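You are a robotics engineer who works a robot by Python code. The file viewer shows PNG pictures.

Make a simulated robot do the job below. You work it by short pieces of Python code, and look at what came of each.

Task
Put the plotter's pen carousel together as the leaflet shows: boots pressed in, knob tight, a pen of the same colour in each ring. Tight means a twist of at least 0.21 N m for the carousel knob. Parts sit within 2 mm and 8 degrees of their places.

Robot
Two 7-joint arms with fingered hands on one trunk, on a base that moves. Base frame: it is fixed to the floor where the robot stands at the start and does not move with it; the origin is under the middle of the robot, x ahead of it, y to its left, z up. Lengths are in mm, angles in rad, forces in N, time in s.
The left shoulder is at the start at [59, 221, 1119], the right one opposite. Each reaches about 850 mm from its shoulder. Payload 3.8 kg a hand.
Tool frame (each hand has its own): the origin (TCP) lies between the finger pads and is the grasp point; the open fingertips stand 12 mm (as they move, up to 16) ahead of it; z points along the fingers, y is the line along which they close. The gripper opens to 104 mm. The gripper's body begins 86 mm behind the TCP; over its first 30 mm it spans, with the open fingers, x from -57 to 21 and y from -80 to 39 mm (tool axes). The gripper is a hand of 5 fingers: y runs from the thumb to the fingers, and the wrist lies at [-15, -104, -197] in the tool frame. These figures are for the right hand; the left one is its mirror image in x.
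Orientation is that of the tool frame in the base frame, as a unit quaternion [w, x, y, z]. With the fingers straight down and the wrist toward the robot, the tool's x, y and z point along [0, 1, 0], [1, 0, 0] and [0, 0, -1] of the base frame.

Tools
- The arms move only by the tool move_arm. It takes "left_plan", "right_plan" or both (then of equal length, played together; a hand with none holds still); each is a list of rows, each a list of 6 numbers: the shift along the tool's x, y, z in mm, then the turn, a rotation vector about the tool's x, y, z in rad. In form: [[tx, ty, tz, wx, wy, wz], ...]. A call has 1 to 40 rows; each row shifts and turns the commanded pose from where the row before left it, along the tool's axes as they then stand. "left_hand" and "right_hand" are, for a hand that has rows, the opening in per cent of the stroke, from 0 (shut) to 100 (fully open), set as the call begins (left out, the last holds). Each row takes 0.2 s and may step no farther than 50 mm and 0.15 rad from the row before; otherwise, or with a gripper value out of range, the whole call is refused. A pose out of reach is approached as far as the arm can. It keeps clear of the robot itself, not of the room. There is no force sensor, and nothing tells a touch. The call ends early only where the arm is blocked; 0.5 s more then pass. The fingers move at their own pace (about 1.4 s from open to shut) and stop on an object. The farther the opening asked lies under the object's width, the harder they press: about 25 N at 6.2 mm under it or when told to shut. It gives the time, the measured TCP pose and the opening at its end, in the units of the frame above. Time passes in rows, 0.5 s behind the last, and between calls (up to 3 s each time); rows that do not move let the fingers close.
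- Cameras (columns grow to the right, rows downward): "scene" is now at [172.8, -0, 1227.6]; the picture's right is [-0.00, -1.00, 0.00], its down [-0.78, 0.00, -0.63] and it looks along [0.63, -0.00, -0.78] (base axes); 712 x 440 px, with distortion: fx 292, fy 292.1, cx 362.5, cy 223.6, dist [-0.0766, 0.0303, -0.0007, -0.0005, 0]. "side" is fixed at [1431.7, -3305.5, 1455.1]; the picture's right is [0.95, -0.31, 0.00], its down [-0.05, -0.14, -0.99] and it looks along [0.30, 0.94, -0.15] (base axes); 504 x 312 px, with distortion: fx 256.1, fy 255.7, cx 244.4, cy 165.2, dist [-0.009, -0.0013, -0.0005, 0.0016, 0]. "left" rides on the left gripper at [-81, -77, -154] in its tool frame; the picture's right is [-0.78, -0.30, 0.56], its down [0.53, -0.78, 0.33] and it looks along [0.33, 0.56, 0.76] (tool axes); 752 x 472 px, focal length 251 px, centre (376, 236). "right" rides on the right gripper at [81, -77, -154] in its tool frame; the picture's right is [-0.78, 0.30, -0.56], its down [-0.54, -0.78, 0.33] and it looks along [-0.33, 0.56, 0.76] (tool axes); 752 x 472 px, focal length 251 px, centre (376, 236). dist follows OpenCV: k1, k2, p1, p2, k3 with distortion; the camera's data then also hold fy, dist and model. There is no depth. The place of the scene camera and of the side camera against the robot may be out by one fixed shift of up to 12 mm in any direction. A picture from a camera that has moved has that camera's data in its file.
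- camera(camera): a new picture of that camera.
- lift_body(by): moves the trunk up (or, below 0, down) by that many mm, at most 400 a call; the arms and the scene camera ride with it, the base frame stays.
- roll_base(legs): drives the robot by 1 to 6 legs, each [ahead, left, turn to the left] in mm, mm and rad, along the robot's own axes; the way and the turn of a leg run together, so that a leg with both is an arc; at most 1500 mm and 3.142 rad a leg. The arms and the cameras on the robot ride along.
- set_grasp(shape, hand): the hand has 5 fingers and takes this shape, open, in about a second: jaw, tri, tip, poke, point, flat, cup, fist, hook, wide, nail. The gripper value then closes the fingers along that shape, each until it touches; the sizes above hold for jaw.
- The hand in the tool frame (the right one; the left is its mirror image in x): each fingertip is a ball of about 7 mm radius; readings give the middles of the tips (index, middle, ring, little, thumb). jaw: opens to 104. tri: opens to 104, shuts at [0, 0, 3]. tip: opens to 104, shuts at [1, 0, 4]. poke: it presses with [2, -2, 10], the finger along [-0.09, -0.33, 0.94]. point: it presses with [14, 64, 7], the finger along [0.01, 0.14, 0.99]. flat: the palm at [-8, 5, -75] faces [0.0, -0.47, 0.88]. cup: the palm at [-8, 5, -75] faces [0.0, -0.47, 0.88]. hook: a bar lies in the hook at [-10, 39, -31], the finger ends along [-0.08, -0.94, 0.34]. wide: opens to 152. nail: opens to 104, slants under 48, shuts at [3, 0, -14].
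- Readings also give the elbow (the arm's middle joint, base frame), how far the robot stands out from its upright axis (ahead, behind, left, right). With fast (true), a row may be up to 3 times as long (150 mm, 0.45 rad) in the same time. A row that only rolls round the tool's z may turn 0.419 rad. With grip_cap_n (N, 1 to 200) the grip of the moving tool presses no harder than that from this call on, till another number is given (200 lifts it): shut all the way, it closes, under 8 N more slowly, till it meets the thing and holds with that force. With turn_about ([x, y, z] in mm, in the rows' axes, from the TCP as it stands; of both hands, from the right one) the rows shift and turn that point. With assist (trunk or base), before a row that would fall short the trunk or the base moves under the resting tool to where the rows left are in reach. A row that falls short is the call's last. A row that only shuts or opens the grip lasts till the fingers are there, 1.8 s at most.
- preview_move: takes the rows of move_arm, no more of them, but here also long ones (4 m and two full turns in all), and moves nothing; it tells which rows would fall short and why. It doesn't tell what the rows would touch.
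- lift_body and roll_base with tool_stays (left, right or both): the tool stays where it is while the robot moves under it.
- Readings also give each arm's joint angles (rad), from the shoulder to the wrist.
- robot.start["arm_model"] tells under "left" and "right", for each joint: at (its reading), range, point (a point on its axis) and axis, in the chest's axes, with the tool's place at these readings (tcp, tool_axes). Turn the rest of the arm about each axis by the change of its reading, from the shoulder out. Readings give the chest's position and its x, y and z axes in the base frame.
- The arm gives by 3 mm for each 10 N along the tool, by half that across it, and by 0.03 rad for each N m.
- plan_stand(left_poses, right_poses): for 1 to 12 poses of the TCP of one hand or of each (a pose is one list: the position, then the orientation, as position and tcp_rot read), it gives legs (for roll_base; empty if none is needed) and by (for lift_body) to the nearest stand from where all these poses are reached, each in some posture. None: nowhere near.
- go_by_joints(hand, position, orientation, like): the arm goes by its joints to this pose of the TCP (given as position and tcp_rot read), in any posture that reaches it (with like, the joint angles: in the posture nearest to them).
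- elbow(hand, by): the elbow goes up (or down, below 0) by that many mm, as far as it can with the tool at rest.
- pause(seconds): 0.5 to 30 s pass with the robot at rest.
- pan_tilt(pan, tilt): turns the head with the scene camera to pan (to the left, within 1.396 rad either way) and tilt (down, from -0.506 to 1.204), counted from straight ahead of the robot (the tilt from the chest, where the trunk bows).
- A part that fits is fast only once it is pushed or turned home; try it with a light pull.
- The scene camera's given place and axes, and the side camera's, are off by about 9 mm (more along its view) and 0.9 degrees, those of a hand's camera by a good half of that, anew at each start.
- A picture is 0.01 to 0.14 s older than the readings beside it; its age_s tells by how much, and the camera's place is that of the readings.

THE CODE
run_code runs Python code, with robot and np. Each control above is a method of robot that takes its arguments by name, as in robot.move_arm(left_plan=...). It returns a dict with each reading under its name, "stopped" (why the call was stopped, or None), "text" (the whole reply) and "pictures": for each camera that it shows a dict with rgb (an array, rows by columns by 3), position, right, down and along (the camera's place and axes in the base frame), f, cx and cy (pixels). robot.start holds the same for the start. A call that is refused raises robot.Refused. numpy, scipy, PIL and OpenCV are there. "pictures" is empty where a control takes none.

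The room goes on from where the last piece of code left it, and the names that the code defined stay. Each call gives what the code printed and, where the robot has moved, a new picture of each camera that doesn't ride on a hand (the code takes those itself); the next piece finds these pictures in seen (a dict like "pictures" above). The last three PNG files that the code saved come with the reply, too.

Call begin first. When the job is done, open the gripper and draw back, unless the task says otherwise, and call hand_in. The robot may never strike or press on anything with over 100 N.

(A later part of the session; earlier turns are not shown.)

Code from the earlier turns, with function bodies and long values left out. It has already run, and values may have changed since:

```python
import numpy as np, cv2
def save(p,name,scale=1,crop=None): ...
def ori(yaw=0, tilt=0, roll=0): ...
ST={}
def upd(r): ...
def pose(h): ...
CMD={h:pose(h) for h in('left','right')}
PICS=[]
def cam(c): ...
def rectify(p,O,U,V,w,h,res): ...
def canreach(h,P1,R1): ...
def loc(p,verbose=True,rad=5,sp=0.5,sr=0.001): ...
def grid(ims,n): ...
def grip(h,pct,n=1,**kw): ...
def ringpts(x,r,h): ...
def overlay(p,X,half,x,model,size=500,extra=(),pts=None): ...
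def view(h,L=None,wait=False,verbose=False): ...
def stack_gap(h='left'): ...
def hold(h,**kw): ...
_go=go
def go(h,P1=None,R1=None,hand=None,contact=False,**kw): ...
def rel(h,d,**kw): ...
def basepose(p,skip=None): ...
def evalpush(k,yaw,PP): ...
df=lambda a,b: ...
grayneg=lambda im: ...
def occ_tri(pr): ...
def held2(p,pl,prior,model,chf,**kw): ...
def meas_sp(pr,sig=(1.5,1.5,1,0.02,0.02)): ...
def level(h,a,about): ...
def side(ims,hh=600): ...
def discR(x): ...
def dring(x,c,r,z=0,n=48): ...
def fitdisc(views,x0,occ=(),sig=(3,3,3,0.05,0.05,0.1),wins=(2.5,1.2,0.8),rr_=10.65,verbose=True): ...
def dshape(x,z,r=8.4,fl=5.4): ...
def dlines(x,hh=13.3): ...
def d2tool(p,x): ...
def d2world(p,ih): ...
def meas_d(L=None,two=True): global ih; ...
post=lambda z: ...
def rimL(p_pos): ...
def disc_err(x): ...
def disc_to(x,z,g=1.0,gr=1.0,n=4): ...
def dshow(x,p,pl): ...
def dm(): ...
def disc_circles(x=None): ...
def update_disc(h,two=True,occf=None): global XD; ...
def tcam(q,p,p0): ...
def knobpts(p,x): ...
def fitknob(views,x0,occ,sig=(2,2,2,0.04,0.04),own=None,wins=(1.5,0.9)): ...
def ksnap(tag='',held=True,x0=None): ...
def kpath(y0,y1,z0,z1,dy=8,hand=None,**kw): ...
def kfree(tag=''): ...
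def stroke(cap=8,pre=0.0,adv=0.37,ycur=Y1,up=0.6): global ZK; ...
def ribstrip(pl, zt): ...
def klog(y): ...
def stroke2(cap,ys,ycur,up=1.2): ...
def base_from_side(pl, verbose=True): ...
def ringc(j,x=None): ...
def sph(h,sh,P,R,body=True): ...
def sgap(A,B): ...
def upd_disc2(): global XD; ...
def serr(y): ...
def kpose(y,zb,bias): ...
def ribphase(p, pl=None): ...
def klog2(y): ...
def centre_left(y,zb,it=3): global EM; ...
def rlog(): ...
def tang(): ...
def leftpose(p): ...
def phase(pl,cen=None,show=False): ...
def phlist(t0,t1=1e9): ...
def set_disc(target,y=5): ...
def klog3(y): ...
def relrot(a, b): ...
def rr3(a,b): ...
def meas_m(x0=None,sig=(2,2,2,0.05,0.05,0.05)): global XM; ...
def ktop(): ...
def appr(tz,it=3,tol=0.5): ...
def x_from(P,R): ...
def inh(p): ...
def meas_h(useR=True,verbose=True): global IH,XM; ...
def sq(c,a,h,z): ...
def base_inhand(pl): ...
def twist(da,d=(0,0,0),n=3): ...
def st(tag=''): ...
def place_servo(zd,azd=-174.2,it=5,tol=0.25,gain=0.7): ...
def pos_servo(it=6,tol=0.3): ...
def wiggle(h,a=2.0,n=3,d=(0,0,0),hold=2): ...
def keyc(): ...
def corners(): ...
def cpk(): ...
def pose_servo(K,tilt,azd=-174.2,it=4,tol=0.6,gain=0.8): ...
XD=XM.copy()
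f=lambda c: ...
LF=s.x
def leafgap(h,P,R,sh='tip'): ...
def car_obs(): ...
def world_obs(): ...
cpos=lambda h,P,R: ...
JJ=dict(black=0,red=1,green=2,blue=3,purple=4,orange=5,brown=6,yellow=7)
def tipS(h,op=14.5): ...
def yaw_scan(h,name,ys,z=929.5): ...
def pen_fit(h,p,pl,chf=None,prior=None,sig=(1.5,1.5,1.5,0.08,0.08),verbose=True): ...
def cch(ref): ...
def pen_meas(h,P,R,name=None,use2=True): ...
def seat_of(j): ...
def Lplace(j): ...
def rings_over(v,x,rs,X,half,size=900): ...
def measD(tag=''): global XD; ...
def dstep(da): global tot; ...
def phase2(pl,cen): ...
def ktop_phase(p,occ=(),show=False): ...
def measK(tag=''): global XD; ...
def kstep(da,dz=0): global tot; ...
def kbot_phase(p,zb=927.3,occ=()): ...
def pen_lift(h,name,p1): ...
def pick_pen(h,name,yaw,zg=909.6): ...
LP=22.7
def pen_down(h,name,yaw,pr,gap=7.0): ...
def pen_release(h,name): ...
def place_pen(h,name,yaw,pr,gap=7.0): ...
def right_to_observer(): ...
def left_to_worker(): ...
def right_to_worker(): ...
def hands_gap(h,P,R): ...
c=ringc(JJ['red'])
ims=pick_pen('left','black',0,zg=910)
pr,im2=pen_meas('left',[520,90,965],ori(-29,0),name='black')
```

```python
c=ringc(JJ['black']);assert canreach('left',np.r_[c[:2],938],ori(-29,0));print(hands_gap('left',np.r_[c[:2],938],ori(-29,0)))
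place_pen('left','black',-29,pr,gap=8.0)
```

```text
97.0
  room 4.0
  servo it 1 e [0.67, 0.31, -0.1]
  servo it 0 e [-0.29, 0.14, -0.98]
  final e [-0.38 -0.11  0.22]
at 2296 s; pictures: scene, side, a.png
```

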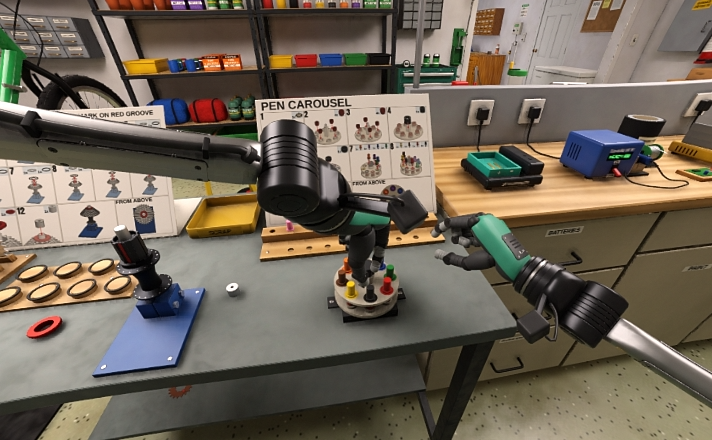

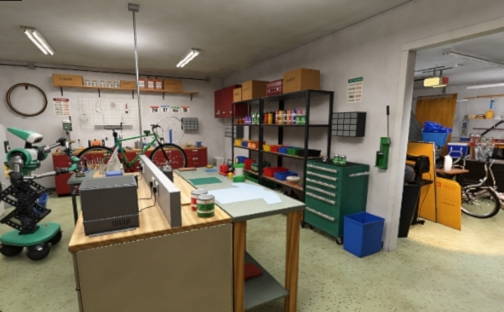

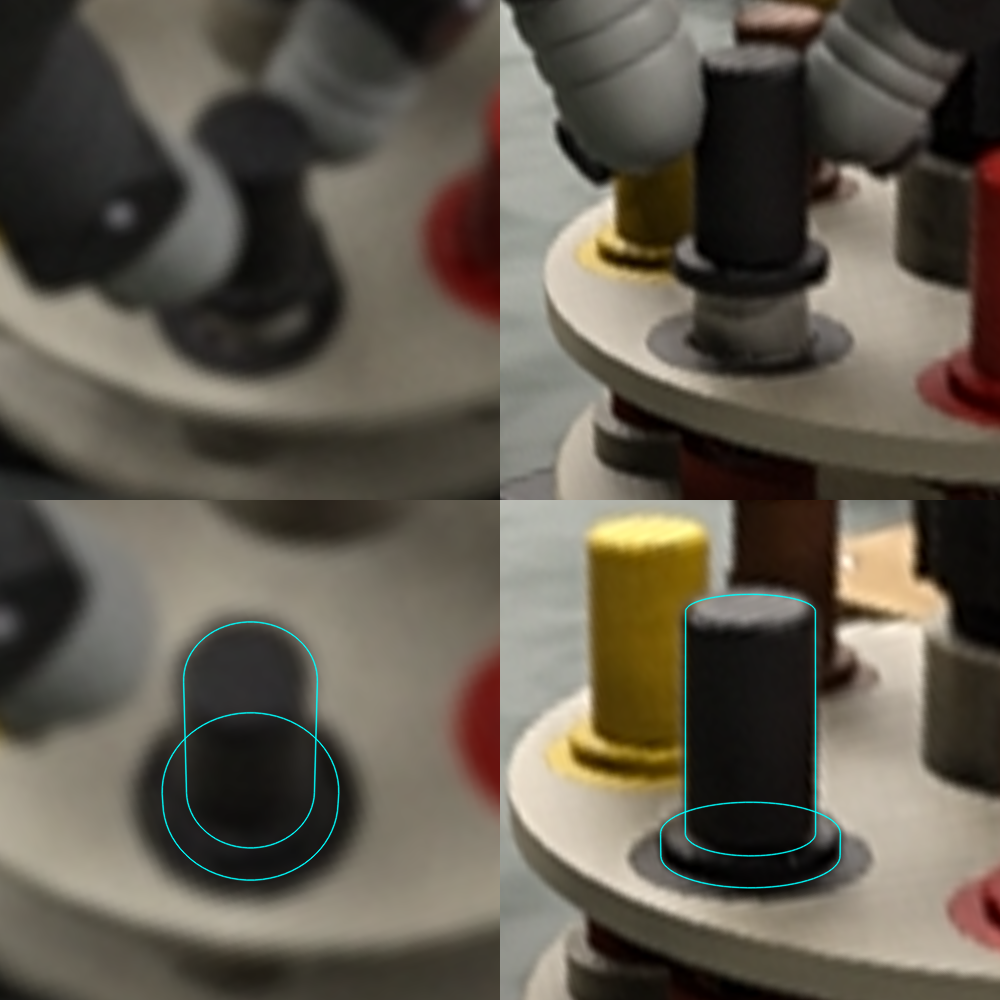

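```python
rel('left',[0,0,50],quiet=True)
go('left',[590,55,1000],ori(-10,0),quiet=True,step=25)
p=view('left',Lplace(-1),wait=True);pl=view('right',Lplace(-1))
def allpens(v,half=66,size=800):
    ex=[]
    for j in range(8):
        x=np.r_[ringc(j)[:2],XD[2]+LP,0,0];ex+=[ringpts(x,5.9,0)]
    return overlay(v,XD[:3]+[0,0,5],half,None,None,size,ex)
save(grid([allpens(p),allpens(pl)],2),'a.png')
# leaflet, from a picture taken close to it
n=np.r_[1,-LF[1],-LF[2]];n/=np.linalg.norm(n);ru=np.r_[-LF[1],-1,0];ru/=np.linalg.norm(ru);dn=np.cross(n,ru);dn*=-np.sign(dn[2])
O=np.r_[LF[0]+LF[1]*215+LF[2]*(1135-900),215,1135]
cands=[r for r in PICS[1900:] if r['cam']=='right' and r['state']['right_position'][0]>720 and r['state']['right_position'][2]>970]
q=loc(cands[-1],verbose=False)
save(rectify(q,O,ru,dn,410,310,0.3),'b.png')
```

```text
at 2299 s; pictures: scene, side, a.png, b.png
```

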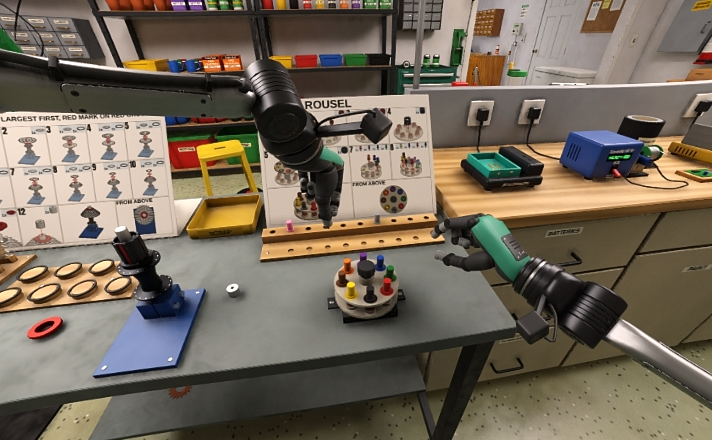

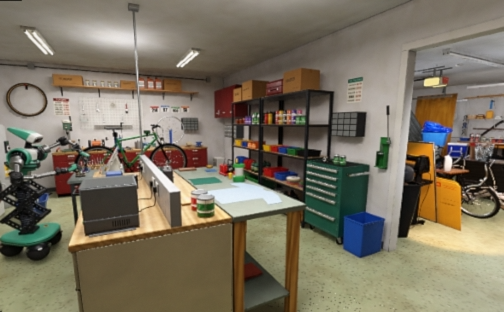

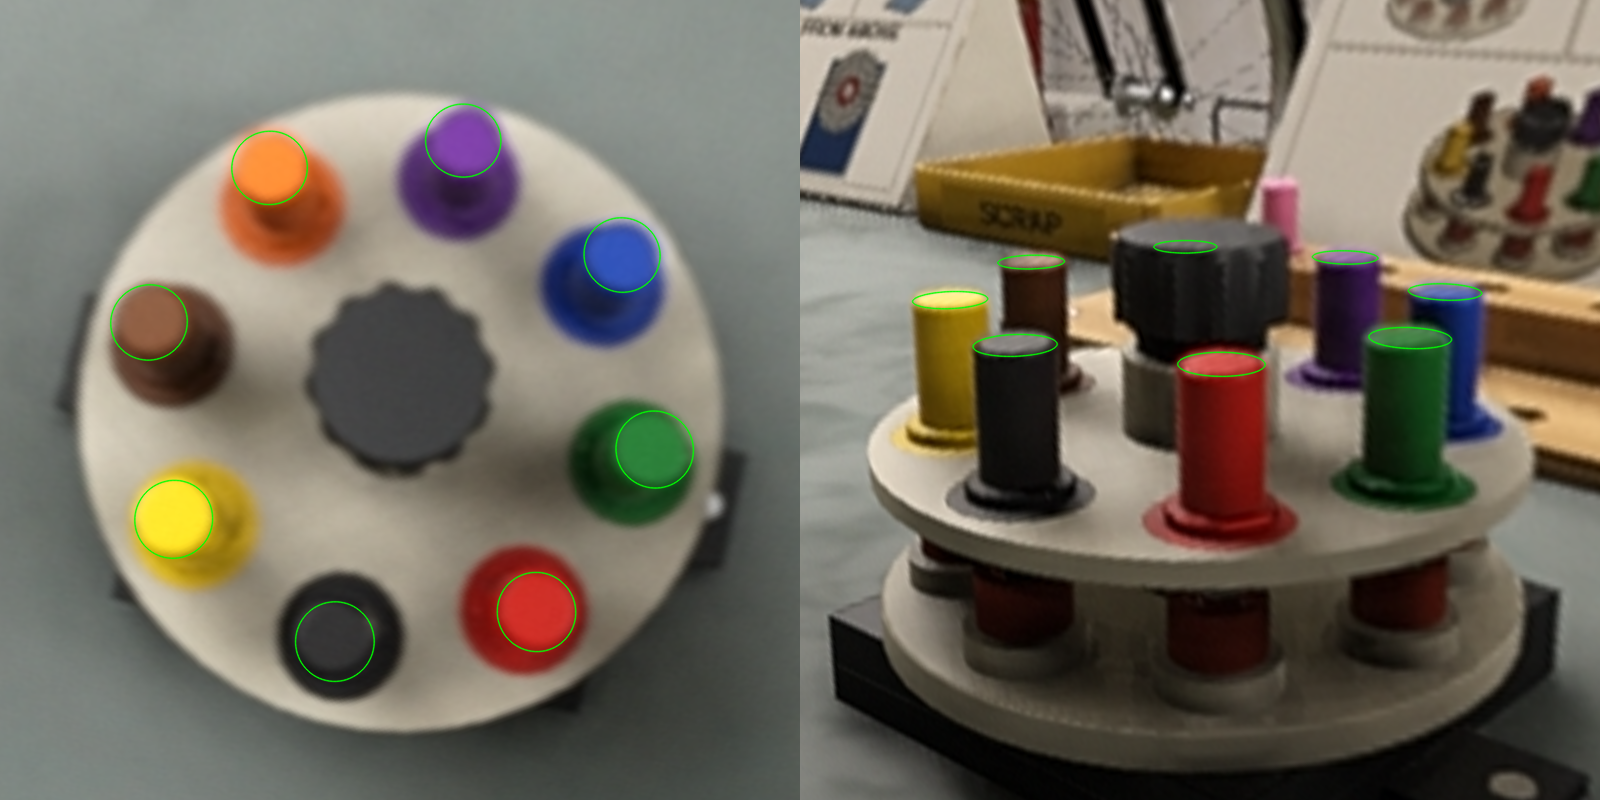

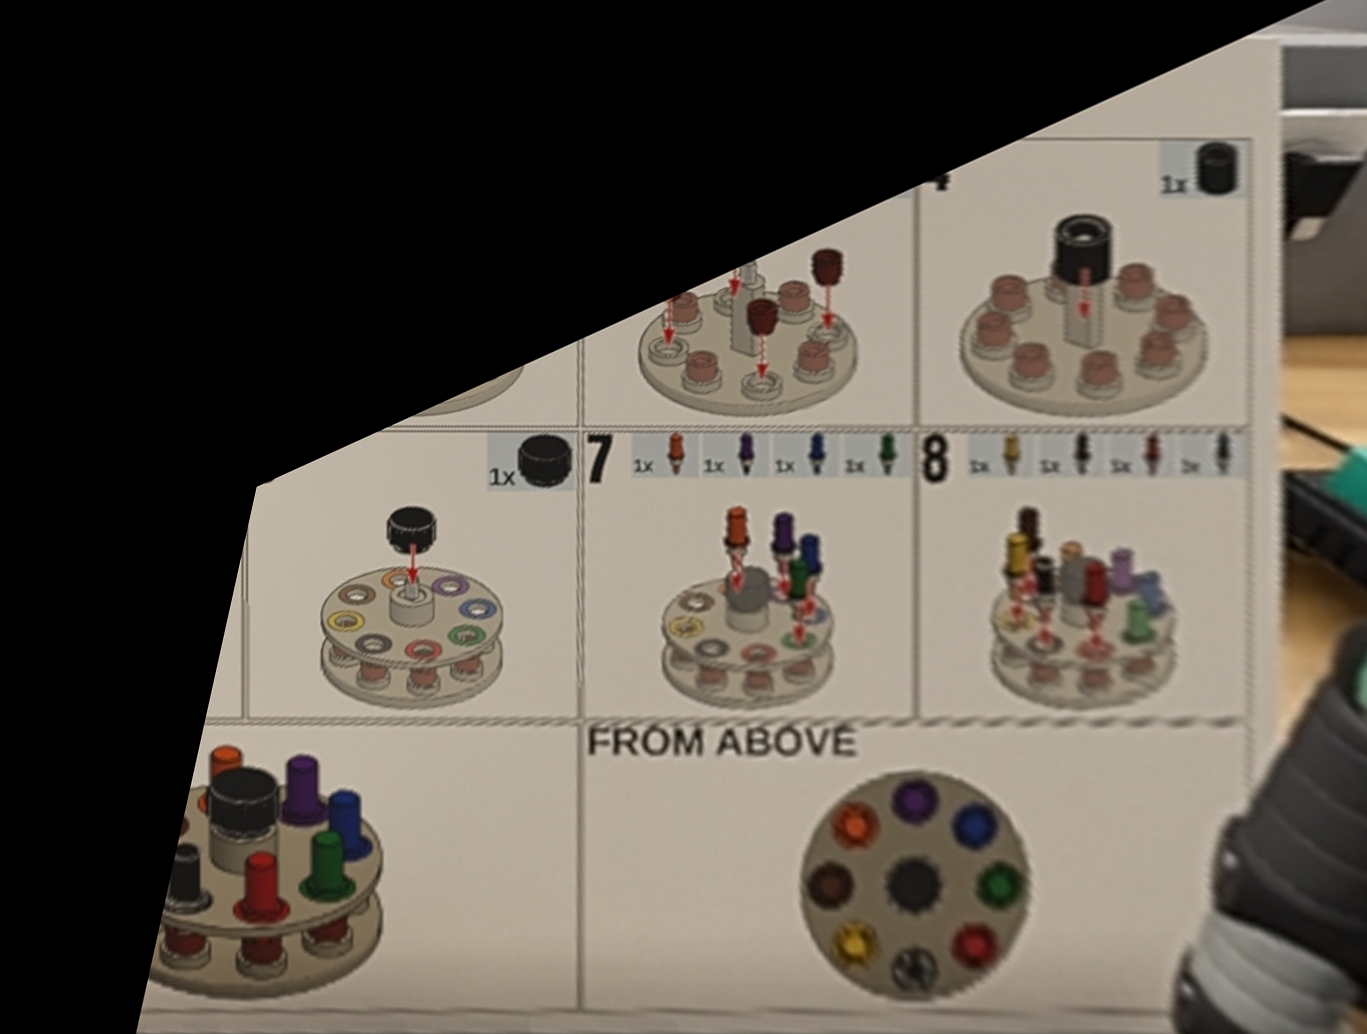

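```python
CMD['left']=(pose('left')[0],CMD['left'][1]);CMD['right']=(pose('right')[0],CMD['right'][1])
rel('left',[-10,10,110],quiet=True)
CMD['left']=(pose('left')[0],CMD['left'][1])
_go('left',[500,200,1170],ori(0,25),quiet=True);print(stack_gap())
_go('left',[440,300,1190],ori(0,30),quiet=True);print(stack_gap(),ST['left_elbow'])
_go('right',CMD['right'][0]+[-20,-40,90],None,quiet=True)
assert canreach('right',[450,-300,1120],ori(10,35,5))
_go('right',[450,-300,1120],ori(10,35,5),quiet=True)
for h in('left','right'): hold(h,grip_cap_n=200);grip(h,100)
upd(robot.pause(seconds=3))
print(ST['left_position'],ST['right_position'],ST['left_opening'],ST['right_opening'])
s=cam('scene');s0=robot.start['pictures']['scene']
save(np.vstack([cv2.resize(v['rgb'],None,fx=1.8,fy=1.8,interpolation=cv2.INTER_CUBIC) for v in(s0,s)]),'a.png')
save(s,'b.png',5,crop=(250,190,470,350))
```

```text
325
359 [67.1, 514.9, 1120.1]
[445.2, 302.8, 1189.9] [447.4, -299.2, 1118.4] 98.5 92.8
at 2320 s; pictures: scene, side, a.png, b.png
```

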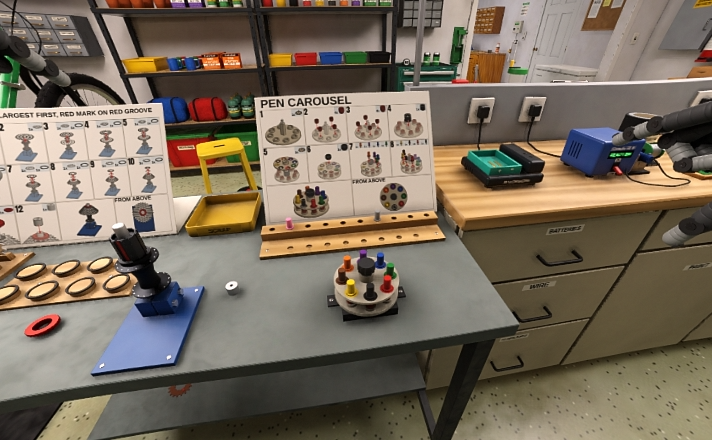

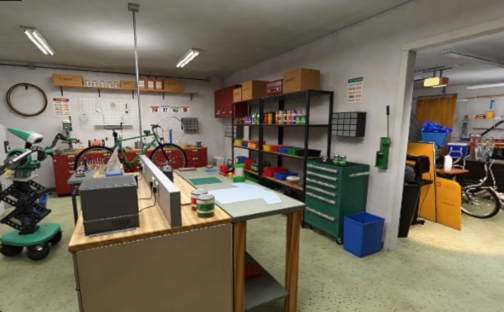

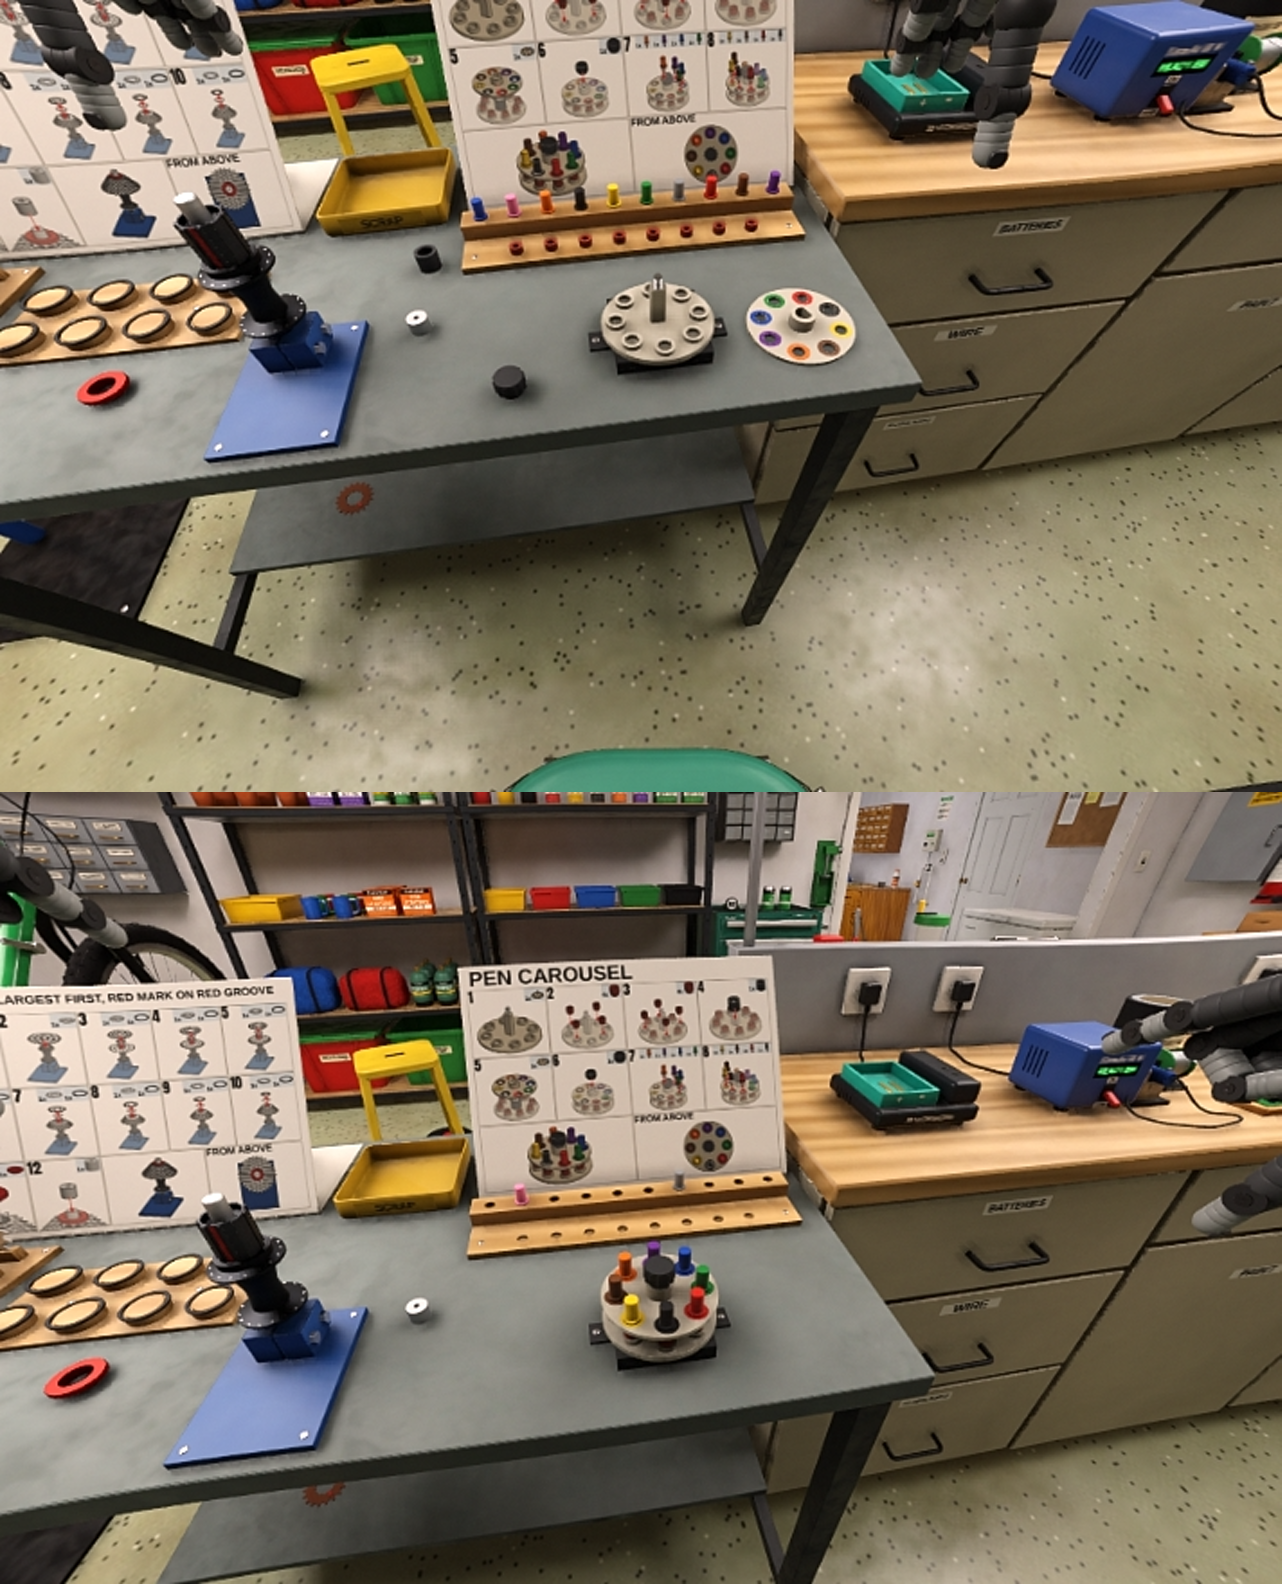

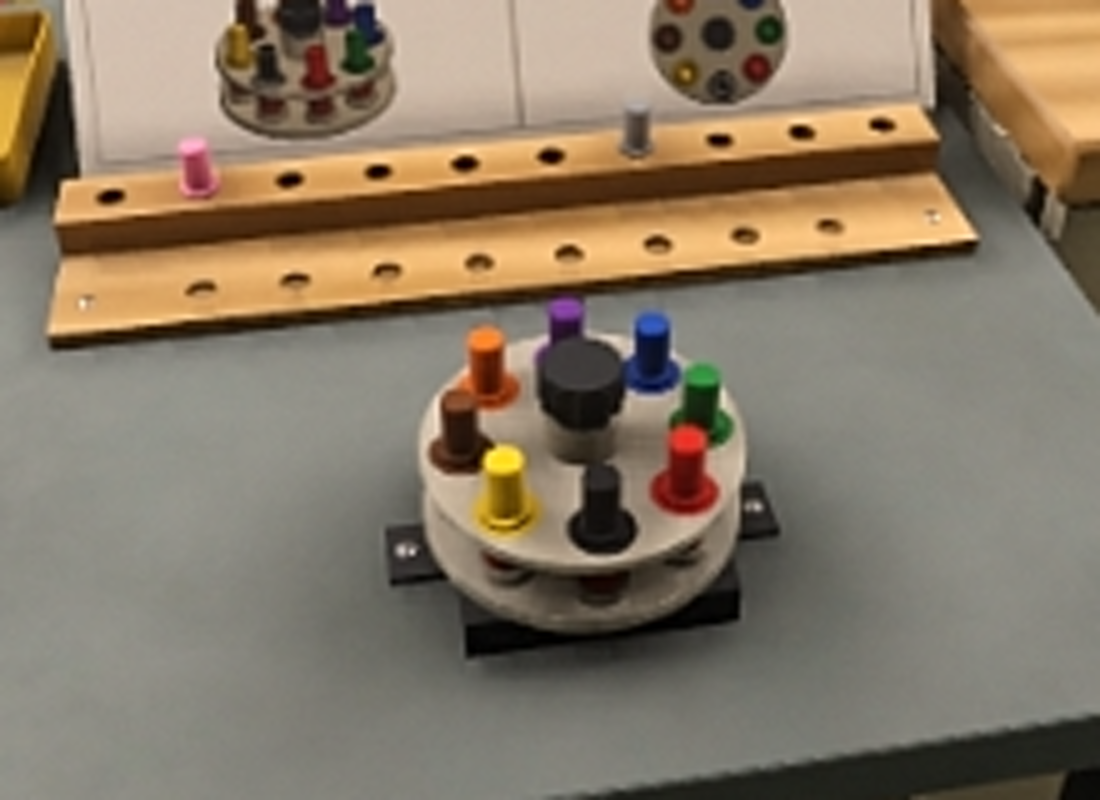

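Request:
hand_in()

```text
Handed in.
```

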